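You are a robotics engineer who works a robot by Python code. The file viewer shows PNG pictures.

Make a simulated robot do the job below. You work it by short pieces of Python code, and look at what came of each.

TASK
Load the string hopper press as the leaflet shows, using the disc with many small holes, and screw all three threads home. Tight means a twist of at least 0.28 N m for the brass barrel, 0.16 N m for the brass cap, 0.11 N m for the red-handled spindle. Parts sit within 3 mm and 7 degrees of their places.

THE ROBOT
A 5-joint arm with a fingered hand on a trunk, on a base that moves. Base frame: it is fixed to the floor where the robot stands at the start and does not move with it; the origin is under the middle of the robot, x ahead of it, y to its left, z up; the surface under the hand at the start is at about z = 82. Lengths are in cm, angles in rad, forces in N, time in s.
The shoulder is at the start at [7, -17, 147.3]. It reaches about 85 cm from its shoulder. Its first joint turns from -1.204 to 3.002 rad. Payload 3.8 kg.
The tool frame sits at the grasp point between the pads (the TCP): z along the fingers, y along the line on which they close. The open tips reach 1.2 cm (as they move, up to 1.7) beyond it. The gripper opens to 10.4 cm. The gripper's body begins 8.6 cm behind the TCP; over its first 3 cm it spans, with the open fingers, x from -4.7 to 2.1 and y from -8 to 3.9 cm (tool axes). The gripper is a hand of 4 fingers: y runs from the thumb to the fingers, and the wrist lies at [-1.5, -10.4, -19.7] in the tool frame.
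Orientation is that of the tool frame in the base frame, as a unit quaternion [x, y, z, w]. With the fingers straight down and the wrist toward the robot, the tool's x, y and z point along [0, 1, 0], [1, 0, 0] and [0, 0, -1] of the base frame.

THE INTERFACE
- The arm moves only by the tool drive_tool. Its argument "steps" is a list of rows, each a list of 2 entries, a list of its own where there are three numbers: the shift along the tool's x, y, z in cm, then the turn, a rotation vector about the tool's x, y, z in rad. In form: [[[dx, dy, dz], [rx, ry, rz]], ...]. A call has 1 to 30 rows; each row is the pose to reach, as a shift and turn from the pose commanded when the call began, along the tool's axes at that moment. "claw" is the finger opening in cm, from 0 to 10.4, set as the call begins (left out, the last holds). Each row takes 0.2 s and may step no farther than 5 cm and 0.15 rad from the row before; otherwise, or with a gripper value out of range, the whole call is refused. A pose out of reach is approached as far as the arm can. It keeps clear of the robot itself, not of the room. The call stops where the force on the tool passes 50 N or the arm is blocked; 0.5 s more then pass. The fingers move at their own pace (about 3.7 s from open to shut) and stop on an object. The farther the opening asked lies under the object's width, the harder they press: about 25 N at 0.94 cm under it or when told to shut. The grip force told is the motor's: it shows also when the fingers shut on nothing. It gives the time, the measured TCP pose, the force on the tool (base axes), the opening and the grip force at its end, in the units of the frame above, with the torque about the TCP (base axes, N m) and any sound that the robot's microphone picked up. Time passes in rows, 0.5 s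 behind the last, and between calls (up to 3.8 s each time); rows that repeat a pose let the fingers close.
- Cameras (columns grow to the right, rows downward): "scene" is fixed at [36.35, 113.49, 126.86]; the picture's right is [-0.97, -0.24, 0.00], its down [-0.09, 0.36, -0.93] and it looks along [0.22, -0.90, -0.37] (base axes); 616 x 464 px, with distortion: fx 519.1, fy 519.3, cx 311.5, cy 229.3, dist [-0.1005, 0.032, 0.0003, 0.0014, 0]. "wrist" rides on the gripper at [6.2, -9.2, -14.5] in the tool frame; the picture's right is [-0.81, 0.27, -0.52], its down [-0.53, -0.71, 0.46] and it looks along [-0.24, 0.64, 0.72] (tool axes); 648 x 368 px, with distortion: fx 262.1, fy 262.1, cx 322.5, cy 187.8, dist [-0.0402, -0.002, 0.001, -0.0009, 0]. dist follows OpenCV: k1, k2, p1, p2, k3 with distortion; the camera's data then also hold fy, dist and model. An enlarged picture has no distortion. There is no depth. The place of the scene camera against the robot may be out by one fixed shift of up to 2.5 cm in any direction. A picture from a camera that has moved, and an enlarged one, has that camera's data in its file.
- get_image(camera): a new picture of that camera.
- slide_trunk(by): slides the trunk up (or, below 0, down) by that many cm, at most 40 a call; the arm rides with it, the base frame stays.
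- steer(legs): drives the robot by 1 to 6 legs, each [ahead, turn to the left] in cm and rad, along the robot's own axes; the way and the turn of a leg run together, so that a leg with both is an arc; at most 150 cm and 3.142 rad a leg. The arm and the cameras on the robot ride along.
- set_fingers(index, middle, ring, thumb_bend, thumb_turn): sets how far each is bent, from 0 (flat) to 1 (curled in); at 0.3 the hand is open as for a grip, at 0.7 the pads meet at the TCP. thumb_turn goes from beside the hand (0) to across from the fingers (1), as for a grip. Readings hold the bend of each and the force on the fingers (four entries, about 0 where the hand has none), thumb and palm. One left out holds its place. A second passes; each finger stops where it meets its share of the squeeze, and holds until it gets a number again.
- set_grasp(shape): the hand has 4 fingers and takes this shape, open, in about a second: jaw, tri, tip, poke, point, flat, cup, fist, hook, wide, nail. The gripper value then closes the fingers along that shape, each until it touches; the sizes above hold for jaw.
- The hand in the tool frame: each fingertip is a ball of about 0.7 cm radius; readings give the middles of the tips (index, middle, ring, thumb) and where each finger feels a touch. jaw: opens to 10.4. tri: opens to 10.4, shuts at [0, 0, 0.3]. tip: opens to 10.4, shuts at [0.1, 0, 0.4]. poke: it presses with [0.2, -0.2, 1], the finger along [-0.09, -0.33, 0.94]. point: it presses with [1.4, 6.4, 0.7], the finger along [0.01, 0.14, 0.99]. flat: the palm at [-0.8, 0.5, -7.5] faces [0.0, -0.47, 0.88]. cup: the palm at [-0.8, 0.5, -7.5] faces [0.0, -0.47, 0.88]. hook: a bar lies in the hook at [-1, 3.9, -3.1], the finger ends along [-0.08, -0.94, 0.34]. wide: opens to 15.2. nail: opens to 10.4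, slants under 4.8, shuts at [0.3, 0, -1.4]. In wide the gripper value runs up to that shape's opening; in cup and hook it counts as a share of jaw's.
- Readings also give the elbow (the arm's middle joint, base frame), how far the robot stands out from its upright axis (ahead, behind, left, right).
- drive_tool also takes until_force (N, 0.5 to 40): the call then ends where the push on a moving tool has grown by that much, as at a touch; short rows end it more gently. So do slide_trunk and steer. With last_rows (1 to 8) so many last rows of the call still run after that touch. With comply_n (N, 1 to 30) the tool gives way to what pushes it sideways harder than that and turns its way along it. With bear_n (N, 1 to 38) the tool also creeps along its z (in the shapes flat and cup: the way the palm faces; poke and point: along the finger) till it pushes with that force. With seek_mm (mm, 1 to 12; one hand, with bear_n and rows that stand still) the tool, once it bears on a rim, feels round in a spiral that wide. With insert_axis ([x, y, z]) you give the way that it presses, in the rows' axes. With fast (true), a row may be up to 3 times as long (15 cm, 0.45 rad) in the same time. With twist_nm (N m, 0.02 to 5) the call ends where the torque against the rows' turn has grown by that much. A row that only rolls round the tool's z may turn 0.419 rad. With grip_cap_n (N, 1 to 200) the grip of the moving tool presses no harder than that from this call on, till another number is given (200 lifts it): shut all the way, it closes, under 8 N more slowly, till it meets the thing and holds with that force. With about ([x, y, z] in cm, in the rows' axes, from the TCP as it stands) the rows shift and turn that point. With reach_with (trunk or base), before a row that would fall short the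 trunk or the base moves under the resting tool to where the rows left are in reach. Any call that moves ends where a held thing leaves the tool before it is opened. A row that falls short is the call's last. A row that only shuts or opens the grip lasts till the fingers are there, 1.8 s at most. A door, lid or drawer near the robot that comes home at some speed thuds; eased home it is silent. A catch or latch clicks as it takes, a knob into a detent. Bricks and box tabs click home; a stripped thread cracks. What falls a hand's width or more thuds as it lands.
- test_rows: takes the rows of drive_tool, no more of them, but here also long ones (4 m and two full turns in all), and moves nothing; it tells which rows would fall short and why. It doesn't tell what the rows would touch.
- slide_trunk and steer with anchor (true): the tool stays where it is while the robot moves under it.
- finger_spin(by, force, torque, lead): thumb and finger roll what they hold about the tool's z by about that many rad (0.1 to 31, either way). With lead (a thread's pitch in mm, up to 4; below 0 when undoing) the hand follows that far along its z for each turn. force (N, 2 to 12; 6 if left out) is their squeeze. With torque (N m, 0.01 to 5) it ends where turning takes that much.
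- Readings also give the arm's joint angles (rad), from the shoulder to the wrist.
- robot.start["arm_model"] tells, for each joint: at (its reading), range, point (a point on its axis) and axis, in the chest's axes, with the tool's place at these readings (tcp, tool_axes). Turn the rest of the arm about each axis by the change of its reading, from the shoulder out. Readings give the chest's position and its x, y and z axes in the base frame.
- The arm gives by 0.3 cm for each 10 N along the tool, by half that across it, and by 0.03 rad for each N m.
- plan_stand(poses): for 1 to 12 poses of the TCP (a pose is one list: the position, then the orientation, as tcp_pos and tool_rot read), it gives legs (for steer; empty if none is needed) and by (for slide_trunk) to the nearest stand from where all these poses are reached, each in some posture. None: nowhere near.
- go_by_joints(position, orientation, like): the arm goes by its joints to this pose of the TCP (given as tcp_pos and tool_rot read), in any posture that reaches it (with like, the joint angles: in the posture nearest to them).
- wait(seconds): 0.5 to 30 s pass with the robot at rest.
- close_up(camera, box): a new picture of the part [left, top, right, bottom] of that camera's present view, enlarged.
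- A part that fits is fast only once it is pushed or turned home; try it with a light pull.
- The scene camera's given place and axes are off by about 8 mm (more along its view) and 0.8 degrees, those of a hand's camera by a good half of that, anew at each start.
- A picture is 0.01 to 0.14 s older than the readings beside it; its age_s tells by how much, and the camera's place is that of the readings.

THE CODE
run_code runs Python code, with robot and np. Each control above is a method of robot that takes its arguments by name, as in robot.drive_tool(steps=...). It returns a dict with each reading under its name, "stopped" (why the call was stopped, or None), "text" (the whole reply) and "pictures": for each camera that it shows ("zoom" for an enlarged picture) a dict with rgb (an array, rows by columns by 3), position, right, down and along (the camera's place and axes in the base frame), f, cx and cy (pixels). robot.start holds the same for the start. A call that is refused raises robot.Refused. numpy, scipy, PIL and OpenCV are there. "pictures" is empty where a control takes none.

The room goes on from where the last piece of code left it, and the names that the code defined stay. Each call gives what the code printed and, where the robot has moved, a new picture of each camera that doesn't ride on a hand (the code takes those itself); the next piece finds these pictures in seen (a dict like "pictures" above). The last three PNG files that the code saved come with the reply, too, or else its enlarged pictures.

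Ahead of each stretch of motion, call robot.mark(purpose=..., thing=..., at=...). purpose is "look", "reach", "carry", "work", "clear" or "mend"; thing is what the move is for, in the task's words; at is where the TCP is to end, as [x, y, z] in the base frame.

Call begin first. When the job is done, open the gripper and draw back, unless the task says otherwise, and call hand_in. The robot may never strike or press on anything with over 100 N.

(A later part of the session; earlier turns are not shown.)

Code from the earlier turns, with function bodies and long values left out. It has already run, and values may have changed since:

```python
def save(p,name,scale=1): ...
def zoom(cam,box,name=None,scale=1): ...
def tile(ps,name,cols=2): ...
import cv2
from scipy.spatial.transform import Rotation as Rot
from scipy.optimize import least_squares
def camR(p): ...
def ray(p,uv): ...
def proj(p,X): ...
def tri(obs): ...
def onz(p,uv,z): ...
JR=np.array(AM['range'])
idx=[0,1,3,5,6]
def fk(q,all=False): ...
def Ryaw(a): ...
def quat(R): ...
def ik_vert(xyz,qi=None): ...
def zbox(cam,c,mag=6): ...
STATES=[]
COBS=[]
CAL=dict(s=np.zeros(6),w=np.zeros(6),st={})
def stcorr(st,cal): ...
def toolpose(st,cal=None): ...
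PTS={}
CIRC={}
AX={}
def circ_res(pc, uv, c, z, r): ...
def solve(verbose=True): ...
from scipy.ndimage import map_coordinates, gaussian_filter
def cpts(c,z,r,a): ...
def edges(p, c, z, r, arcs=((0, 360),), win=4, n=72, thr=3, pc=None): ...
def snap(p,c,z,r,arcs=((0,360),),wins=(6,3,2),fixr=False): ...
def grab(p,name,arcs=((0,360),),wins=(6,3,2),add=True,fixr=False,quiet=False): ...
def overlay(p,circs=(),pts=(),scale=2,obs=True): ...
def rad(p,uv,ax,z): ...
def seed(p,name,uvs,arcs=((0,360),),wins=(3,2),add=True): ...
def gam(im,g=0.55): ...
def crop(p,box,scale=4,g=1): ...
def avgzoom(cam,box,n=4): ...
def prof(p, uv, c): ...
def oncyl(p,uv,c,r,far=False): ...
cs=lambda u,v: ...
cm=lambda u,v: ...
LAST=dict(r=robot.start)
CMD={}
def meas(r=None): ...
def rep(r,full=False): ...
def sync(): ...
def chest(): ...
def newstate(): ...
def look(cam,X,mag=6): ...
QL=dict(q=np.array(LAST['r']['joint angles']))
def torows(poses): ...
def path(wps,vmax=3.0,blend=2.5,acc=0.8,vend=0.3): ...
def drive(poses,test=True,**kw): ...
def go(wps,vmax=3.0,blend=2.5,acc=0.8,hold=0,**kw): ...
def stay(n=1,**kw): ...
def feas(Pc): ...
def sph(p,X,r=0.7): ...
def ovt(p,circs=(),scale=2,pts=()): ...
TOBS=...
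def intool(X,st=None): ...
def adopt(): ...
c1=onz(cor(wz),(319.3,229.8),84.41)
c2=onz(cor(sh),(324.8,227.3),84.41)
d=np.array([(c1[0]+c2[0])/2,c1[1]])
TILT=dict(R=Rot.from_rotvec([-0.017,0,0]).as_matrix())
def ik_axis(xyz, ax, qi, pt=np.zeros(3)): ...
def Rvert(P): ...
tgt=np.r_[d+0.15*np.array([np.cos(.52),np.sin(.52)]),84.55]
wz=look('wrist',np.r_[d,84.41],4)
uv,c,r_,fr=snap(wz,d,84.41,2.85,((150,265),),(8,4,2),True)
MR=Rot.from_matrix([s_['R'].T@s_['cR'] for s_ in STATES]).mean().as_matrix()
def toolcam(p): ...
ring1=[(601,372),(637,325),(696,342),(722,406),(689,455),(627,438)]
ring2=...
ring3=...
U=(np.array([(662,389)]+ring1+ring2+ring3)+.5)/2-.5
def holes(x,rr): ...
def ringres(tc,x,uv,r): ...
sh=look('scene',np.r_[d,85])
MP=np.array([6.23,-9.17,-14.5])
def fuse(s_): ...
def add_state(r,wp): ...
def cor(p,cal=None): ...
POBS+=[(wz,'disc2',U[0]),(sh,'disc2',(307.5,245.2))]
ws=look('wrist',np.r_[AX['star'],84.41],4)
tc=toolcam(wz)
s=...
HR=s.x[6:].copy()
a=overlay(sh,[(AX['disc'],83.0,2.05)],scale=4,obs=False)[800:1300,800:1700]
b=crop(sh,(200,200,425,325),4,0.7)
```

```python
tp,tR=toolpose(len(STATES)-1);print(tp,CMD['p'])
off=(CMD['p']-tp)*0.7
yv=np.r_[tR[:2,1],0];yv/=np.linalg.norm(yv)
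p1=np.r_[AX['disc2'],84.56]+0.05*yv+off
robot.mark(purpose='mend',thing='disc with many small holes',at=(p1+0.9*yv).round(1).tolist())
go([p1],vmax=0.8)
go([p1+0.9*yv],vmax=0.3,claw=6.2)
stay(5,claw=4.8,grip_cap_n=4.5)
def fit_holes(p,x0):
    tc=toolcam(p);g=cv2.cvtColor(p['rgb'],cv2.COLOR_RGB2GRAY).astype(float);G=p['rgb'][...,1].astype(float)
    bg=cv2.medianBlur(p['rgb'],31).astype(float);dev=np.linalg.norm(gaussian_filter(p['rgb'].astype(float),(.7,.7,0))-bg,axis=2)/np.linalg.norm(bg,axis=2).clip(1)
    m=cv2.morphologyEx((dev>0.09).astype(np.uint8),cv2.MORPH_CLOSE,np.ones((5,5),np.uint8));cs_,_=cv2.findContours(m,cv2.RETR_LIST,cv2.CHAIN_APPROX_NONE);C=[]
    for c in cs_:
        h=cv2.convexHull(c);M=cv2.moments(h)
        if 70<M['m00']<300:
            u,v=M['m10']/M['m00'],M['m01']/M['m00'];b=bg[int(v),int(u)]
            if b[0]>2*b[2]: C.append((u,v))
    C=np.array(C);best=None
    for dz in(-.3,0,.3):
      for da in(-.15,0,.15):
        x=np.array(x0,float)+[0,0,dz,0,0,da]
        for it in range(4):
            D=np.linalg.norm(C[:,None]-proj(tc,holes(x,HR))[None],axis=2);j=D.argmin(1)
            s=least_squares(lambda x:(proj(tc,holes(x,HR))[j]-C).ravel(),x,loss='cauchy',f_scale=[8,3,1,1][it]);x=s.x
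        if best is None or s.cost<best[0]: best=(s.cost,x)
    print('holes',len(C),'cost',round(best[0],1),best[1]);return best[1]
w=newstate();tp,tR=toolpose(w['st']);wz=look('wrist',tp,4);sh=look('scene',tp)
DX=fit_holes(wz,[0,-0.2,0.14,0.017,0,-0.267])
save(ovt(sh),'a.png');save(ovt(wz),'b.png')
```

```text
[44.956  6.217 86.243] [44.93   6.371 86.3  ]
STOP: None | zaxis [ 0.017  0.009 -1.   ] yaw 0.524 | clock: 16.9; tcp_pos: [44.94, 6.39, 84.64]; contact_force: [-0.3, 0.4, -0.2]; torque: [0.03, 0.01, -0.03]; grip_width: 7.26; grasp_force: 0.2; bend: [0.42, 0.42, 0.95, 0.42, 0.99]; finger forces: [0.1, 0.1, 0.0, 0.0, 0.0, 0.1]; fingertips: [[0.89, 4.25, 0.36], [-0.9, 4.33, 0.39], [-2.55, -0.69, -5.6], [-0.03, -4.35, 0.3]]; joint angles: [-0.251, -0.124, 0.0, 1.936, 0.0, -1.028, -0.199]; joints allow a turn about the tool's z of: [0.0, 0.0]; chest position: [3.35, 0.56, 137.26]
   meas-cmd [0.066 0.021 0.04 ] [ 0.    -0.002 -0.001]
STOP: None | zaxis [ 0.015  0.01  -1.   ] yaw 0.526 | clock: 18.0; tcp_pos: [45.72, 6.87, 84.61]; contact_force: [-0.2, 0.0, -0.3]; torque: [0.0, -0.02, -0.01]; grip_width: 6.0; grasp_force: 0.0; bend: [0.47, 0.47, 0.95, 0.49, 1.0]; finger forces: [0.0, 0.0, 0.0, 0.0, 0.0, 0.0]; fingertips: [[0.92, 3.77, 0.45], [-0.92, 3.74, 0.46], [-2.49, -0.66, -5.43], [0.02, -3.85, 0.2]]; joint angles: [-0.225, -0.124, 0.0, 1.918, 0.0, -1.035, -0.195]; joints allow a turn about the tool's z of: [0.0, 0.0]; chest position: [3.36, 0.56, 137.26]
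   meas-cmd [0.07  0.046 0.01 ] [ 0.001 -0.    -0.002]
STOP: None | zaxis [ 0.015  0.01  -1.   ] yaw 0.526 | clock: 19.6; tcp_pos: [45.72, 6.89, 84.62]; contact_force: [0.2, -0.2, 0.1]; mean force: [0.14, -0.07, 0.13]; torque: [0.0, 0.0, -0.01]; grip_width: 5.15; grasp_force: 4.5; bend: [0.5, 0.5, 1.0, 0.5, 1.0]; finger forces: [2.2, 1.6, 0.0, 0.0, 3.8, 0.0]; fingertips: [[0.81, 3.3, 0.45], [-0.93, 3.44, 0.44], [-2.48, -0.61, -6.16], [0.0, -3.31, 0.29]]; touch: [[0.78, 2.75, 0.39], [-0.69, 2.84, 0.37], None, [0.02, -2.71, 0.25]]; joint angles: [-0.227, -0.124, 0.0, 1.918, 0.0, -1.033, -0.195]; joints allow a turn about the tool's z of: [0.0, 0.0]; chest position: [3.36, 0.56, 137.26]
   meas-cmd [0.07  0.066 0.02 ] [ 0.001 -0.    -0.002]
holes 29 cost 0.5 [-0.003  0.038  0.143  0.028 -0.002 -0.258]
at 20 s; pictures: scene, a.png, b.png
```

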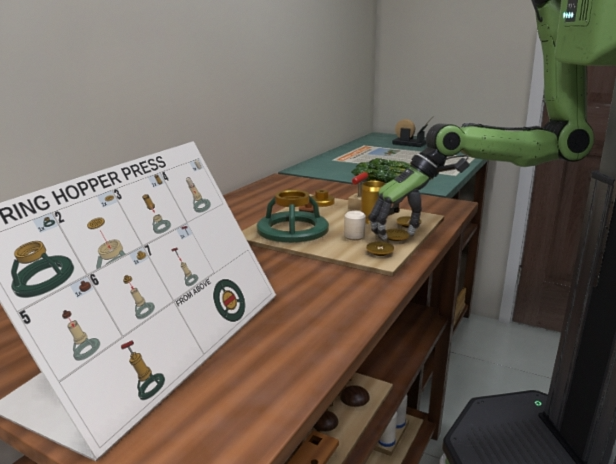

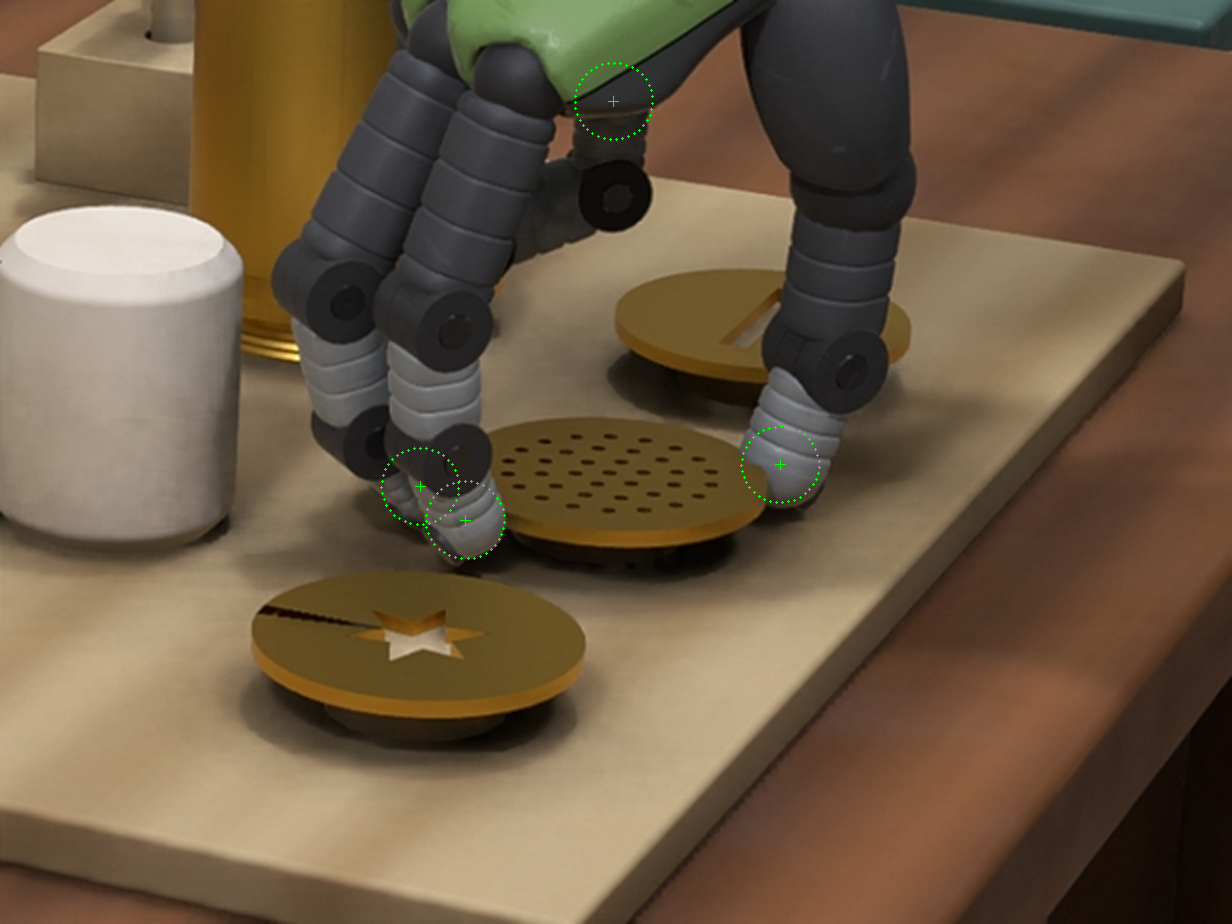

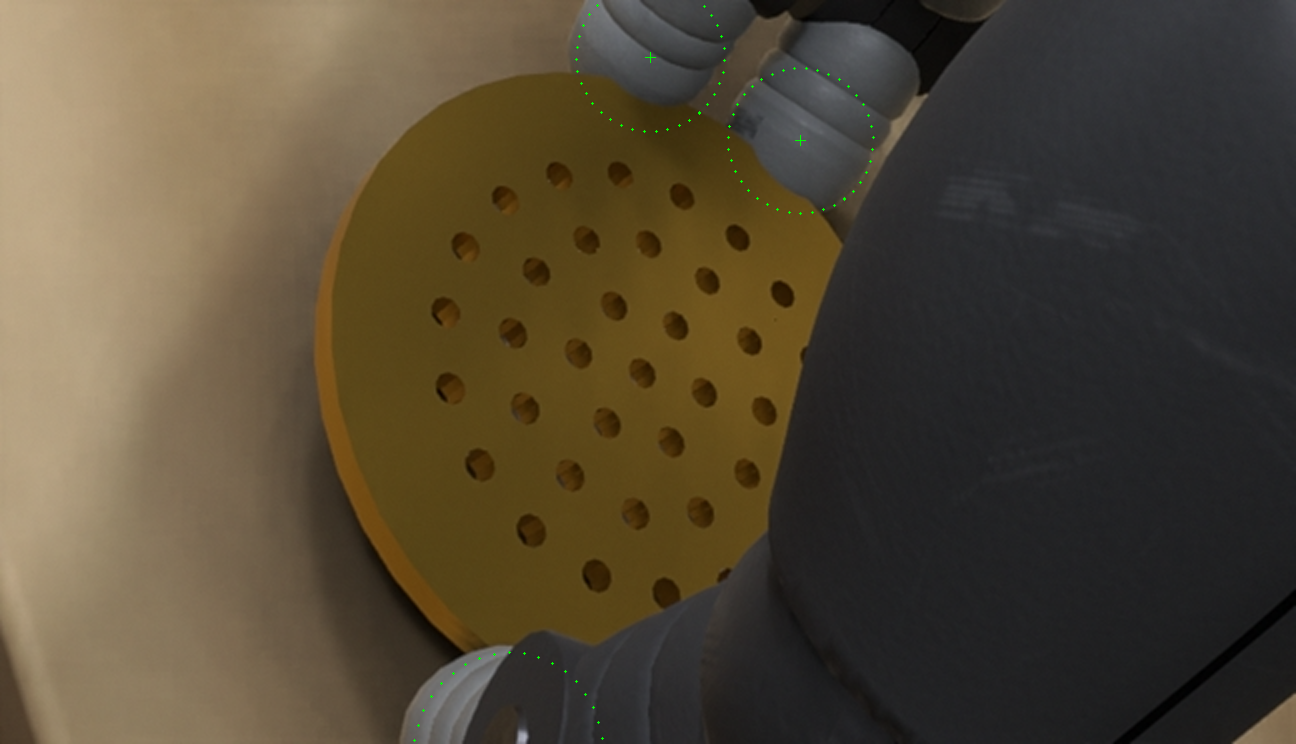

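```python
s=AX['stand']
robot.mark(purpose='carry',thing='disc with many small holes',at=[round(s[0],1),round(s[1],1),92.7])
go([CMD['p']+[0,0,0.5]],vmax=0.25)
w=newstate();tp,tR=toolpose(w['st']);wz=look('wrist',tp,4)
DX=fit_holes(wz,DX)
```

```text
STOP: None | zaxis [ 0.015  0.01  -1.   ] yaw 0.532 | clock: 20.5; tcp_pos: [45.67, 6.84, 85.23]; contact_force: [-0.8, -0.7, 0.0]; torque: [-0.04, 0.02, 0.0]; grip_width: 5.15; grasp_force: 4.7; bend: [0.5, 0.5, 1.0, 0.5, 1.0]; finger forces: [2.3, 1.6, 0.0, 0.0, 3.8, 0.0]; fingertips: [[0.81, 3.3, 0.45], [-0.93, 3.33, 0.4], [-2.52, -0.59, -6.34], [0.0, -3.31, 0.29]]; touch: [[0.79, 2.77, 0.39], [-0.67, 2.84, 0.39], None, [0.0, -2.75, 0.26]]; joint angles: [-0.225, -0.127, 0.0, 1.937, 0.0, -1.054, -0.202]; joints allow a turn about the tool's z of: [0.0, 0.0]; chest position: [3.37, 0.56, 137.26]
   meas-cmd [0.02  0.016 0.13 ] [ 0.001 -0.     0.002]
holes 29 cost 0.3 [ 0.007  0.036  0.165  0.033  0.01  -0.254]
at 20 s; pictures: scene, 142_zoom.png
```

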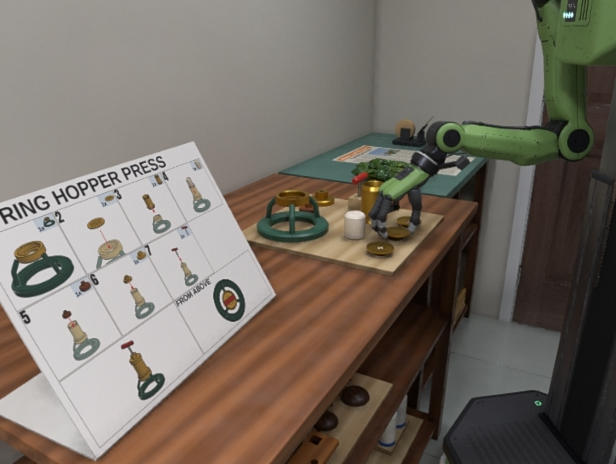

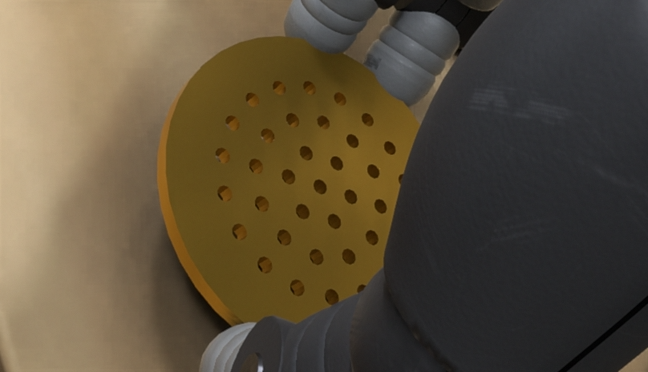

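```python
DX=fit_holes(look('wrist',tp,4),DX)
rep(robot.wait(seconds=0.8))
DX=fit_holes(look('wrist',tp,4),DX)
save(look('scene',tp),'a.png')
```

```text
holes 29 cost 0.3 [ 0.006  0.038  0.168  0.032  0.011 -0.254]
STOP: None | zaxis [ 0.017  0.009 -1.   ] yaw 0.533 | clock: 21.3; tcp_pos: [45.68, 6.8, 85.2]; contact_force: [0.1, 0.9, -1.1]; mean force: [0.11, -0.06, -0.34]; torque: [0.02, -0.01, 0.0]; grip_width: 5.15; grasp_force: 4.4; bend: [0.5, 0.5, 1.0, 0.5, 1.0]; finger forces: [2.2, 1.6, 0.0, 0.0, 3.8, 0.1]; fingertips: [[0.81, 3.3, 0.45], [-0.93, 3.33, 0.4], [-2.52, -0.59, -6.34], [0.0, -3.31, 0.29]]; touch: [[0.75, 2.82, 0.3], [-0.74, 2.77, 0.47], None, [0.11, -2.73, 0.28]]; joint angles: [-0.225, -0.126, 0.0, 1.936, 0.0, -1.054, -0.201]; chest position: [3.36, 0.56, 137.26]
holes 29 cost 0.3 [ 0.006  0.038  0.168  0.032  0.01  -0.254]
at 21 s; pictures: scene, a.png
```

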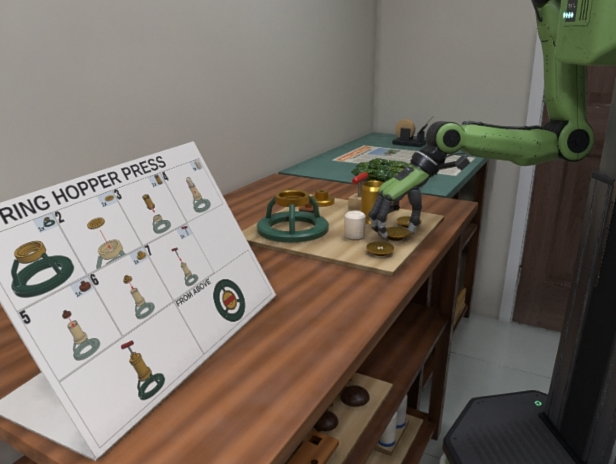

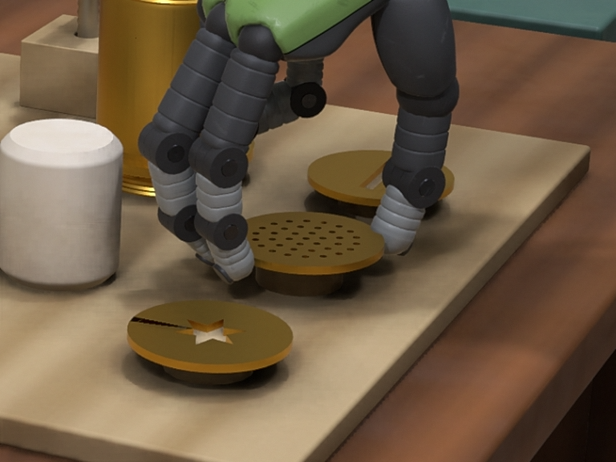

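```python
s=AX['stand']
TILT['R']=Rot.from_rotvec([-0.025,0,0]).as_matrix()
go([[45.7,6.7,91.3],[58,6.3,94.5],[s[0]-1,s[1],95.5],[s[0],s[1],93.6]],blend=3.5,vmax=2.3,acc=0.4)
w=newstate();tp,tR=toolpose(w['st'])
DX=fit_holes(look('wrist',tp,4),DX)
sh=look('scene',tp);save(ovt(sh,['stand_o']),'a.png');wz=look('wrist',tp-[0,0,1],3);save(ovt(wz,['stand_o']),'b.png')
```

```text
STOP: stopped in row 4: the held thing left the tool; the commanded pose is now the measured one | zaxis [ 0.023  0.012 -1.   ] yaw 0.54 | clock: 22.3; tcp_pos: [45.68, 6.77, 88.61]; contact_force: [-0.3, 0.0, 0.9]; torque: [-0.02, -0.02, 0.01]; grip_width: 4.71; grasp_force: 0.0; bend: [0.51, 0.52, 0.95, 0.52, 1.0]; finger forces: [0.0, 0.0, 0.0, 0.0, 0.0, 0.0]; fingertips: [[0.84, 3.04, 0.42], [-1.0, 3.09, 0.47], [-2.53, -0.74, -5.43], [0.03, -3.15, 0.35]]; joint angles: [-0.22, -0.134, 0.0, 2.049, 0.0, -1.164, -0.216]; joints allow a turn about the tool's z of: [0.0, 0.0]; chest position: [3.36, 0.57, 137.26]; stopped in row 4: the held thing left the tool; the commanded pose is now the measured one
   meas-cmd [0. 0. 0.] [0. 0. 0.]
holes 30 cost 139.4 [ 3.051 -4.684 -8.078 -0.912  0.756 -0.836]
at 22 s; pictures: scene, a.png, b.png
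```

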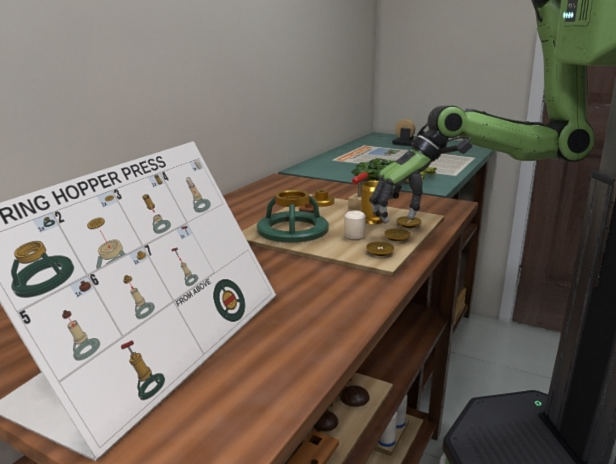

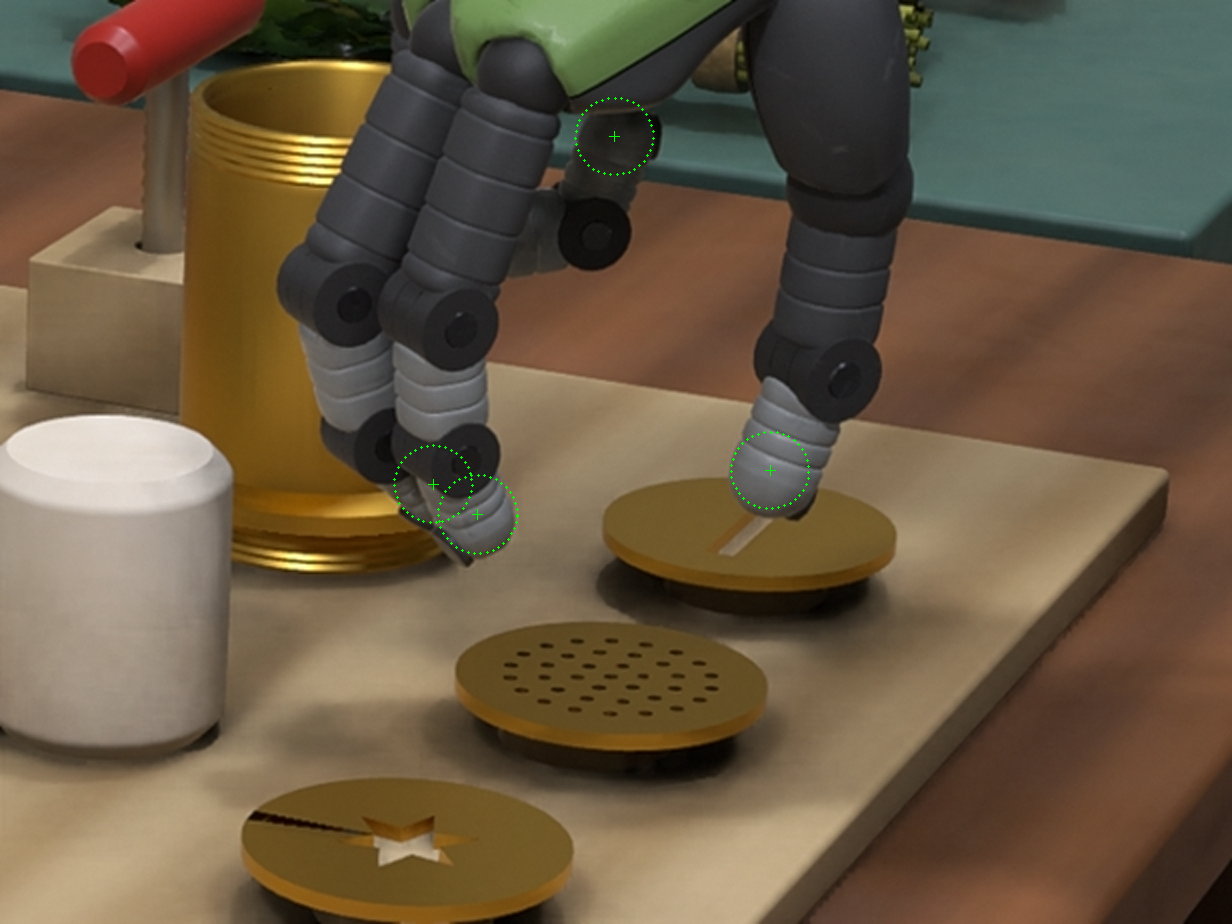

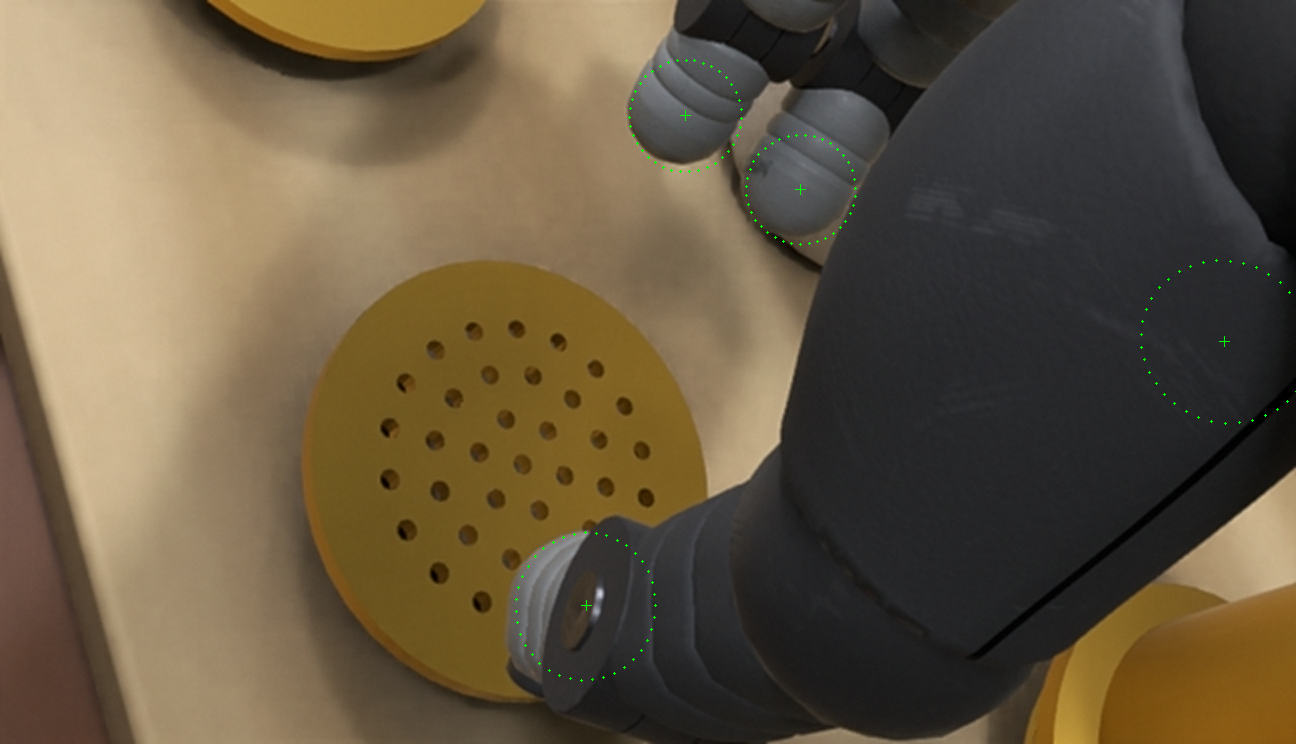

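```python
c1=onz(cor(wz),(261,232),84.42);print(c1,intool(c1))
wz2=look('wrist',c1,4.5)
for a in (-0.25,-0.1):
    x=fit_holes(wz2,[*intool(c1),0.025,0,a]);print(tp+tR@x[:3])
print(LAST['r']['text'])
```

```text
[45.571  6.599 84.42 ] [-0.067 -0.279  4.215]
holes 31 cost 6.2 [-0.026 -0.333  4.094  0.03   0.001 -0.249]
[45.5    6.605 84.539]
holes 31 cost 6.2 [-0.026 -0.333  4.094  0.03   0.001 -0.249]
[45.5    6.605 84.539]
clock: 22.3
tcp_pos: [45.68, 6.77, 88.61]
tool_rot: [0.493, 0.87, 0.011, 0.007]
contact_force: [-0.3, 0.0, 0.9]
torque: [-0.02, -0.02, 0.01]
grip_width: 4.71
grasp_force: 0.0
shape: tri
bend: [0.51, 0.52, 0.95, 0.52, 1.0]
finger forces: [0.0, 0.0, 0.0, 0.0, 0.0, 0.0]
fingertips: [[0.84, 3.04, 0.42], [-1.0, 3.09, 0.47], [-2.53, -0.74, -5.43], [0.03, -3.15, 0.35]]
joint angles: [-0.22, -0.134, 0.0, 2.049, 0.0, -1.164, -0.216]
elbow: [10.63, -9.94, 103.68]
joints allow a turn about the tool's z of: [0.0, 0.0]
trunk travel left (down, up): [-82.5, 11.5]
robot x, y, heading: [3.5, 0.54, 0.397]
stands out: [48.0, 27.2, 30.9, 30.9]
chest position: [3.36, 0.57, 137.26]
chest axes: [[0.9212, 0.3892, 0.0], [-0.3892, 0.9212, 0.0], [0.0, 0.0, 1.0]]
stopped in row 4: the held thing left the tool; the commanded pose is now the measured one
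at 22 s; pictures: 156_zoom.png
```

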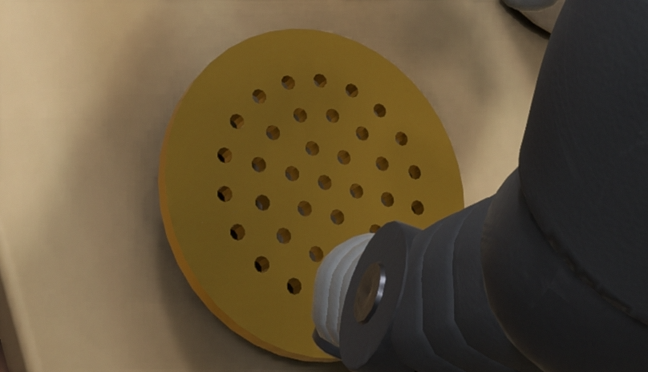

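```python
d=np.array([45.55,6.6])
tgt=np.r_[d,84.27]
robot.mark(purpose='mend',thing='disc with many small holes',at=tgt.round(1).tolist())
ps=[CMD['p']+(tgt-CMD['p'])*t for t in (0.04,0.12,0.25,0.42,0.6,0.8,0.94,1)]
drive([(p,Rvert(p)) for p in ps],claw=6.8)
stay(5,claw=4.6,grip_cap_n=5)
def held():
    global DX,tp,tR,wz
    w=newstate();tp,tR=toolpose(w['st']);wz=look('wrist',tp,4);DX=fit_holes(wz,DX)
DX=np.array([0,0,-0.15,0.025,0,-0.25]);held()
save(ovt(look('scene',tp)),'a.png');save(ovt(wz),'b.png')
```

```text
STOP: None | zaxis [ 0.026  0.013 -1.   ] yaw 0.521 | clock: 24.1; tcp_pos: [45.53, 6.45, 84.5]; contact_force: [0.4, 0.3, 2.9]; torque: [-0.05, 0.06, 0.01]; grip_width: 6.78; grasp_force: 0.1; bend: [0.44, 0.44, 0.95, 0.44, 0.99]; finger forces: [0.0, 0.0, 0.1, 0.0, 2.5, 0.0]; fingertips: [[0.89, 4.08, 0.38], [-1.01, 4.12, 0.44], [-2.53, -0.74, -5.43], [0.05, -4.25, 0.3]]; touch: [None, None, None, [0.37, -4.61, 1.15]]; joint angles: [-0.237, -0.12, 0.0, 1.916, 0.0, -1.014, -0.192]; joints allow a turn about the tool's z of: [0.0, 0.0]; chest position: [3.34, 0.56, 137.27]
   meas-cmd [-0.02 -0.15  0.23] [ 0.    -0.004  0.001]
STOP: None | zaxis [ 0.022  0.01  -1.   ] yaw 0.522 | clock: 25.9; tcp_pos: [45.55, 6.55, 84.51]; contact_force: [-1.0, -0.2, 3.0]; mean force: [-0.88, -0.53, 3.47]; torque: [-0.06, 0.14, 0.02]; grip_width: 5.05; grasp_force: 4.8; bend: [0.51, 0.51, 1.0, 0.5, 1.0]; finger forces: [2.1, 1.7, 0.0, 0.0, 7.9, 0.0]; fingertips: [[0.88, 3.25, 0.38], [-0.86, 3.2, 0.36], [-2.51, -0.56, -6.43], [0.02, -3.42, 0.36]]; touch: [[0.66, 2.62, 0.26], [-0.7, 2.57, 0.29], None, [0.15, -3.46, 0.69]]; joint angles: [-0.236, -0.119, 0.0, 1.916, 0.0, -1.019, -0.19]; joints allow a turn about the tool's z of: [0.0, 0.0]; chest position: [3.34, 0.58, 137.12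]
   meas-cmd [ 0.   -0.05  0.24] [-0.002 -0.     0.002]
holes 29 cost 0.6 [ 0.064 -0.079 -0.088  0.045 -0.005 -0.27 ]
at 26 s; pictures: scene, a.png, b.png
```

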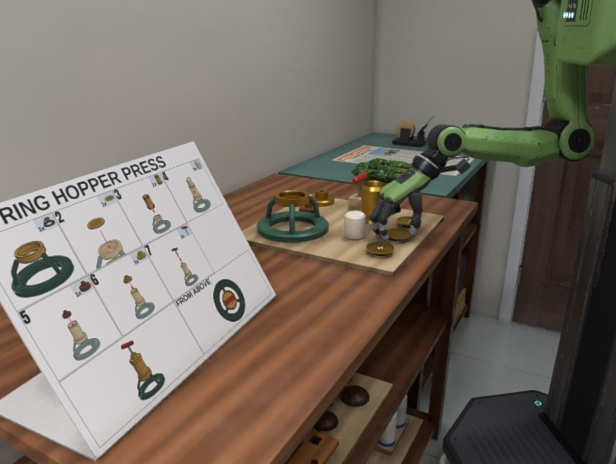

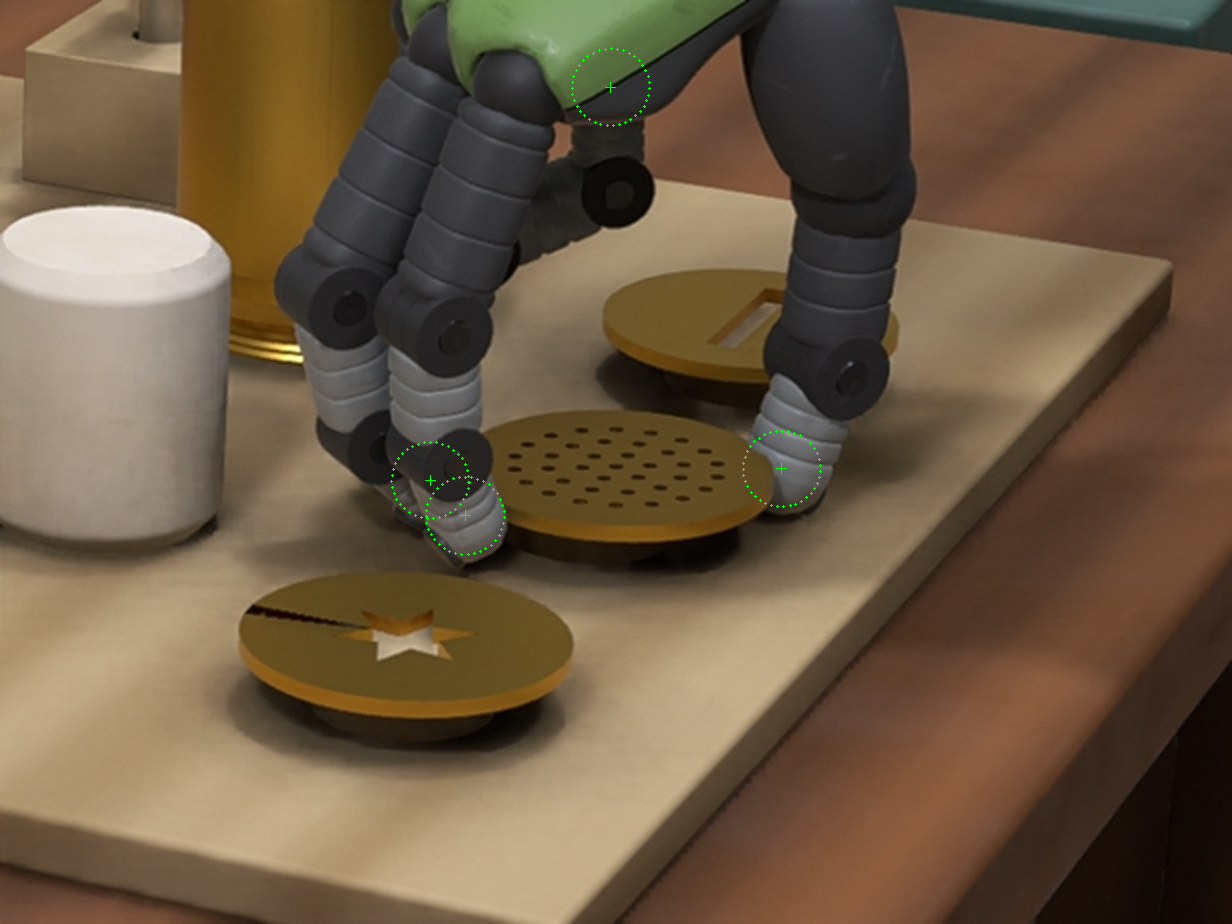

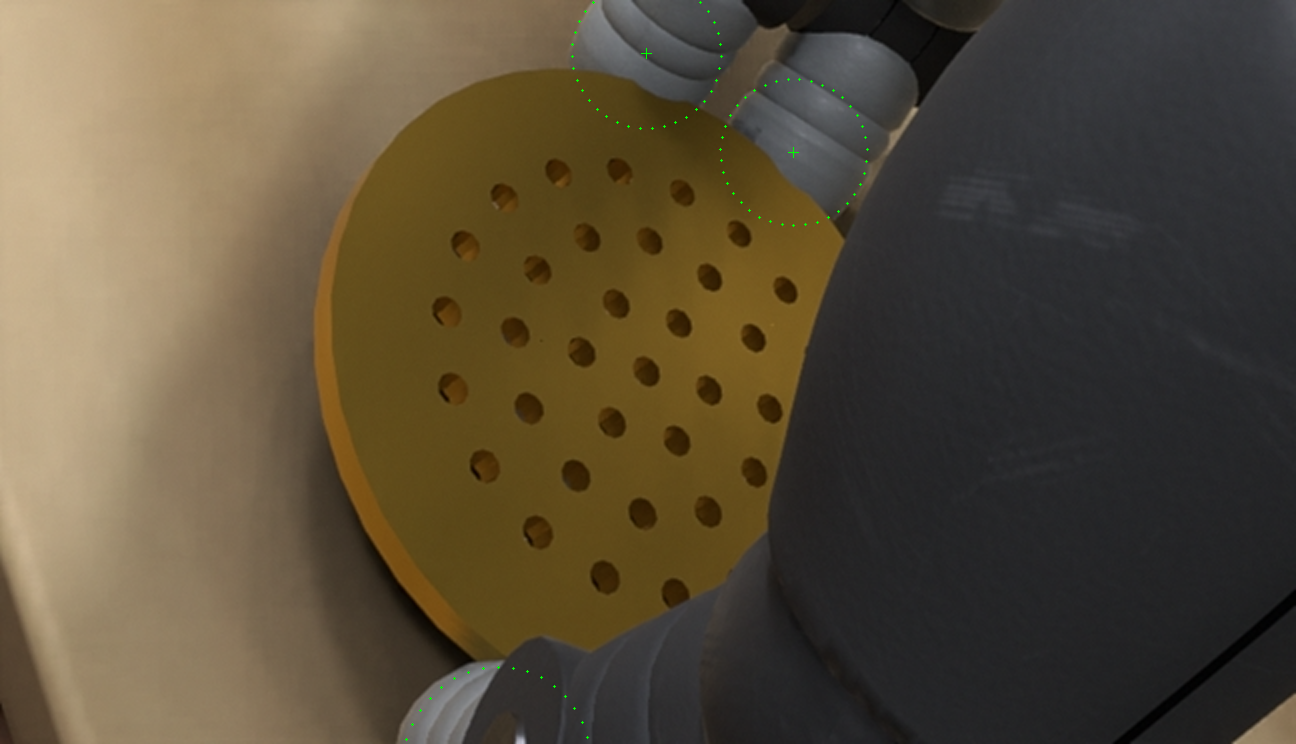

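```python
robot.mark(purpose='carry',thing='disc with many small holes',at=[69.2,6.6,92.7])
go([CMD['p']+[0,0,2.2]],vmax=0.22)
held()
```

```text
STOP: None | zaxis [ 0.024  0.014 -1.   ] yaw 0.524 | clock: 28.4; tcp_pos: [45.5, 6.52, 86.56]; contact_force: [0.3, 0.2, -0.3]; torque: [-0.02, 0.0, 0.01]; grip_width: 5.01; grasp_force: 5.3; bend: [0.5, 0.51, 1.0, 0.51, 1.0]; finger forces: [2.6, 2.0, 0.0, 0.0, 4.4, 0.0]; fingertips: [[0.88, 3.25, 0.38], [-0.86, 3.2, 0.36], [-2.51, -0.56, -6.43], [0.02, -3.42, 0.36]]; touch: [[0.74, 2.75, 0.3], [-0.74, 2.7, 0.28], None, [-0.04, -2.82, 0.15]]; joint angles: [-0.236, -0.126, 0.0, 1.986, 0.0, -1.084, -0.195]; joints allow a turn about the tool's z of: [0.0, 0.0]; chest position: [3.39, 0.6, 137.11]
   meas-cmd [-0.05 -0.08  0.09] [ 0.001 -0.002 -0.003]
holes 30 cost 0.7 [ 0.058 -0.005 -0.035  0.043 -0.005 -0.266]
at 28 s; pictures: scene, 167_zoom.png
```

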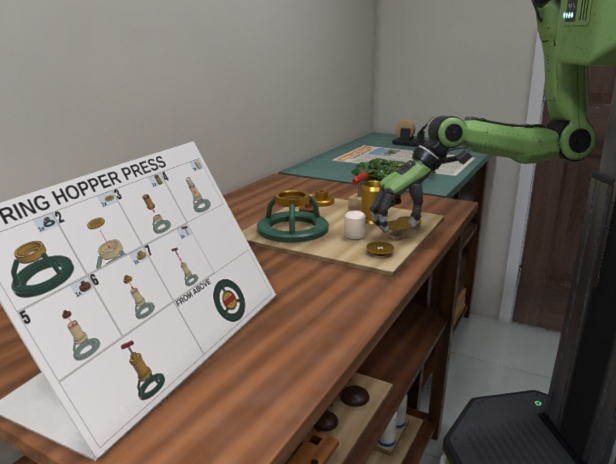

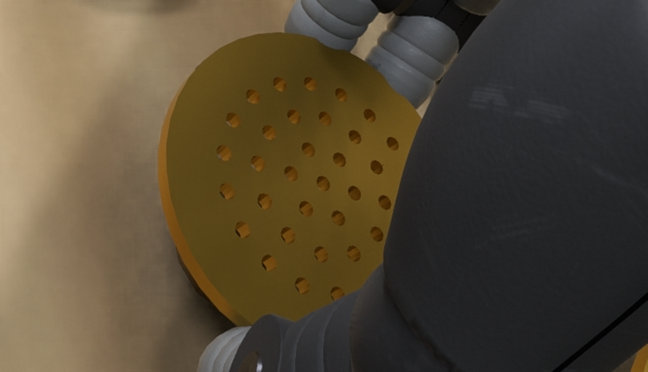

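```python
def ease(wps,n,blend=2.5,ramp=0.35):
    P=[np.array(CMD['p'],float)]+[np.array(w,float) for w in wps];pts=[P[0]]
    for i in range(1,len(P)-1):
        a,b,c=P[i-1],P[i],P[i+1];la,lc=np.linalg.norm(a-b),np.linalg.norm(c-b)
        s=b+(a-b)/la*min(blend,la/2);e=b+(c-b)/lc*min(blend,lc/2)
        pts+=[(1-t)**2*s+2*t*(1-t)*b+t*t*e for t in np.linspace(0,1,12)]
    pts=np.array(pts+[P[-1]]);L=np.r_[0,np.cumsum(np.linalg.norm(np.diff(pts,axis=0),axis=1))]
    u=(np.arange(n)+.5)/n;v=np.minimum(1,np.minimum(u,1-u)/ramp);sk=np.cumsum(v)/v.sum()*L[-1]
    ps=[np.array([np.interp(s,L,pts[:,k]) for k in range(3)]) for s in sk]
    return [(p,Rvert(p)) for p in ps]
drive(ease([CMD['p']+[0,0,3.0]],9))
held()
```

```text
STOP: None | zaxis [ 0.023  0.017 -1.   ] yaw 0.535 | clock: 30.4; tcp_pos: [45.62, 6.48, 89.49]; contact_force: [-0.2, -0.6, 0.2]; torque: [0.0, 0.0, 0.0]; grip_width: 5.01; grasp_force: 5.4; bend: [0.5, 0.51, 1.0, 0.51, 1.0]; finger forces: [2.6, 2.1, 0.1, 0.0, 4.4, 0.1]; fingertips: [[0.88, 3.25, 0.38], [-0.86, 3.2, 0.36], [-2.51, -0.56, -6.43], [0.02, -3.42, 0.36]]; touch: [[0.69, 2.64, 0.3], [-0.64, 2.76, 0.28], None, [-0.1, -2.84, 0.12]]; joint angles: [-0.222, -0.134, 0.0, 2.08, 0.0, -1.194, -0.208]; joints allow a turn about the tool's z of: [0.0, 0.0]; chest position: [3.39, 0.6, 137.11]
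   meas-cmd [ 0.07 -0.12  0.02] [ 0.004 -0.002 -0.003]
holes 32 cost 18.6 [ 0.064 -0.019 -0.051  0.044 -0.003 -0.266]
at 30 s; pictures: scene, 172_zoom.png
```

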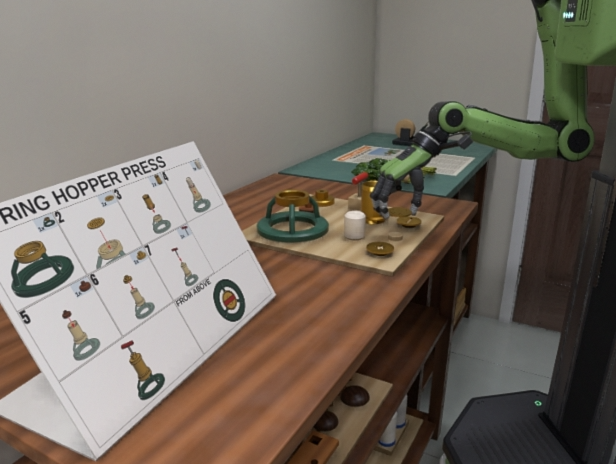

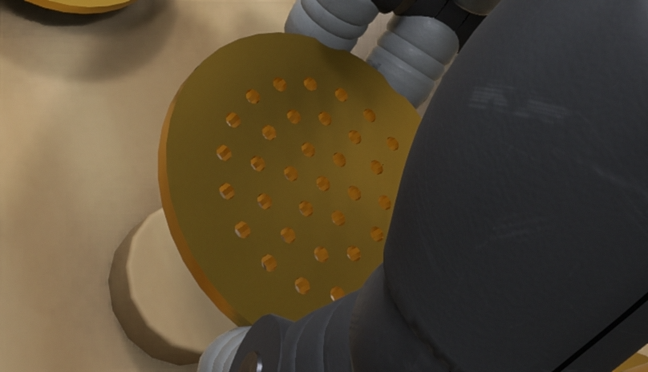

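```python
s=AX['stand'];TILT['R']=Rot.from_rotvec([-0.035,0,0]).as_matrix()
drive(ease([[46.3,6.5,92.0],[60,6.4,94.3],[s[0]-1,s[1],94.3],[s[0],s[1],93.6]],28,blend=2.5,ramp=0.4))
held()
sh=look('scene',tp);save(ovt(sh,['stand_o']),'a.png');wy=look('wrist',tp-[0,0,1.5],3);save(ovt(wy,['stand_o']),'b.png')
```

```text
STOP: None | zaxis [ 0.04   0.01  -0.999] yaw 0.278 | clock: 36.1; tcp_pos: [69.23, 6.53, 93.58]; contact_force: [0.2, 0.3, -0.4]; torque: [-0.01, 0.01, 0.01]; grip_width: 5.01; grasp_force: 5.1; bend: [0.5, 0.51, 1.0, 0.51, 1.0]; finger forces: [2.6, 2.1, 0.0, 0.1, 4.4, 0.0]; fingertips: [[0.88, 3.25, 0.38], [-0.86, 3.2, 0.36], [-2.51, -0.56, -6.43], [0.02, -3.42, 0.36]]; touch: [[0.69, 2.74, 0.31], [-0.67, 2.75, 0.3], None, [-0.02, -2.87, 0.1]]; joint angles: [0.426, 0.08, 0.0, 1.435, 0.0, -1.18, 0.112]; joints allow a turn about the tool's z of: [0.0, 0.0]; chest position: [3.38, 0.61, 137.21]
   meas-cmd [-0.01  -0.074 -0.02 ] [ 0.    -0.006  0.003]
holes 30 cost 7.8 [ 0.037  0.024  0.011  0.039 -0.003 -0.267]
at 36 s; pictures: scene, a.png, b.png
```

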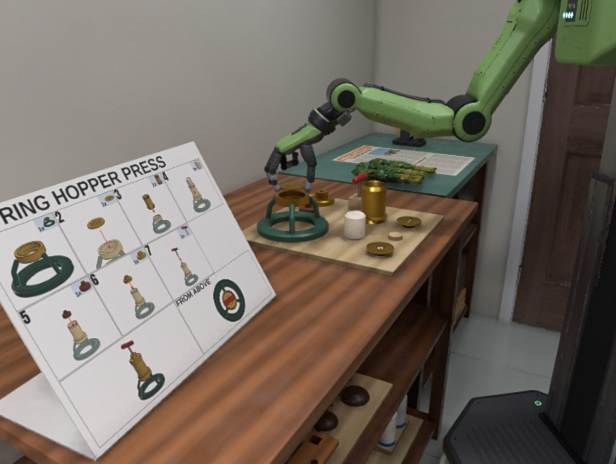

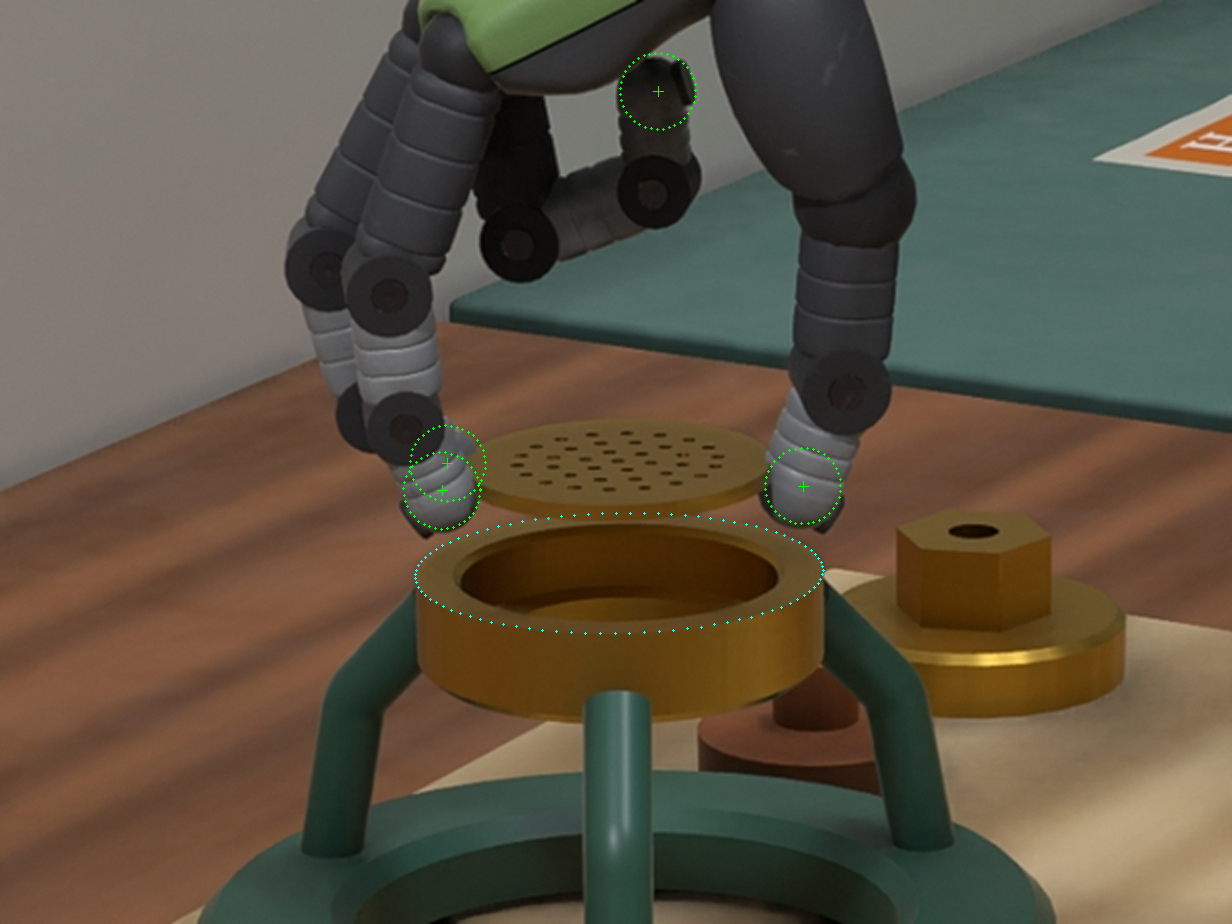

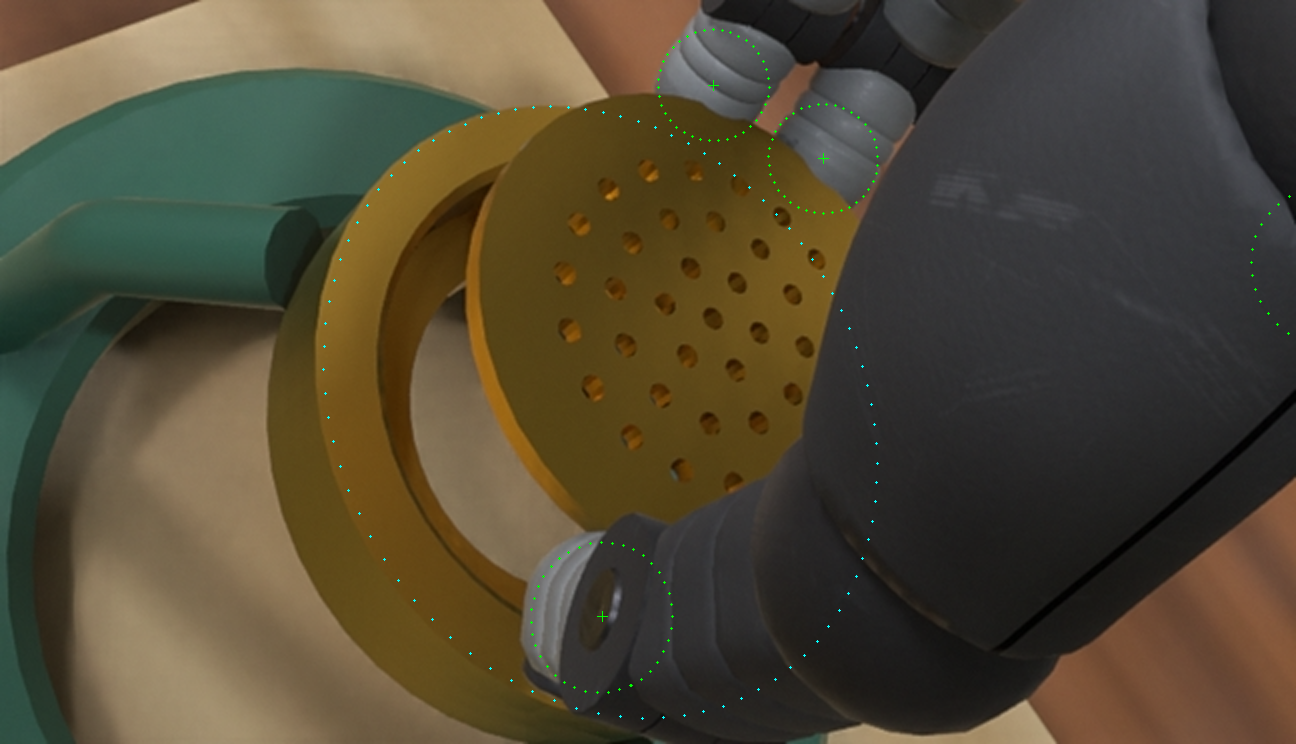

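```python
grab(wy,'stand_o',arcs=((-125,10),),wins=(6,3,2))
ft=np.array(LAST['r']['fingertips'])
TOBS+=[(sh,ft[0],(221,246)),(sh,ft[3],(400.5,243))]
PTS['d3']=tp+tR@DX[:3];POBS+=[(sh,'d3',(308.7,230.2)),(wy,'d3',(356.2,159))]
solve(False)
print(PTS['d3'],AX['stand'],CIRC['stand_o'],CAL['st'][len(STATES)-1],CAL['w'])
tp,tR=toolpose(len(STATES)-1);DX=fit_holes(wz,DX);print(tp,tp+tR@DX[:3],CMD['p'])
```

```text
stand_o wrist 13 24 dc [-0.063  0.062] r 3.81 inl 0.96
[69.204  6.639 93.691] [69.202  6.656] {'ax': 'stand', 'z': np.float64(91.55632268625754), 'r': np.float64(3.797761533623632)} [ 0.024 -0.02  -0.003 -0.    -0.     0.   ] [ 0.052  0.449  0.557  0.008 -0.005  0.003]
holes 30 cost 7.8 [ 0.03   0.047  0.017  0.039 -0.003 -0.269]
[69.222  6.586 93.645] [69.259  6.628 93.63 ] [69.24   6.604 93.6  ]
at 36 s; pictures: none, as the robot has not moved
```

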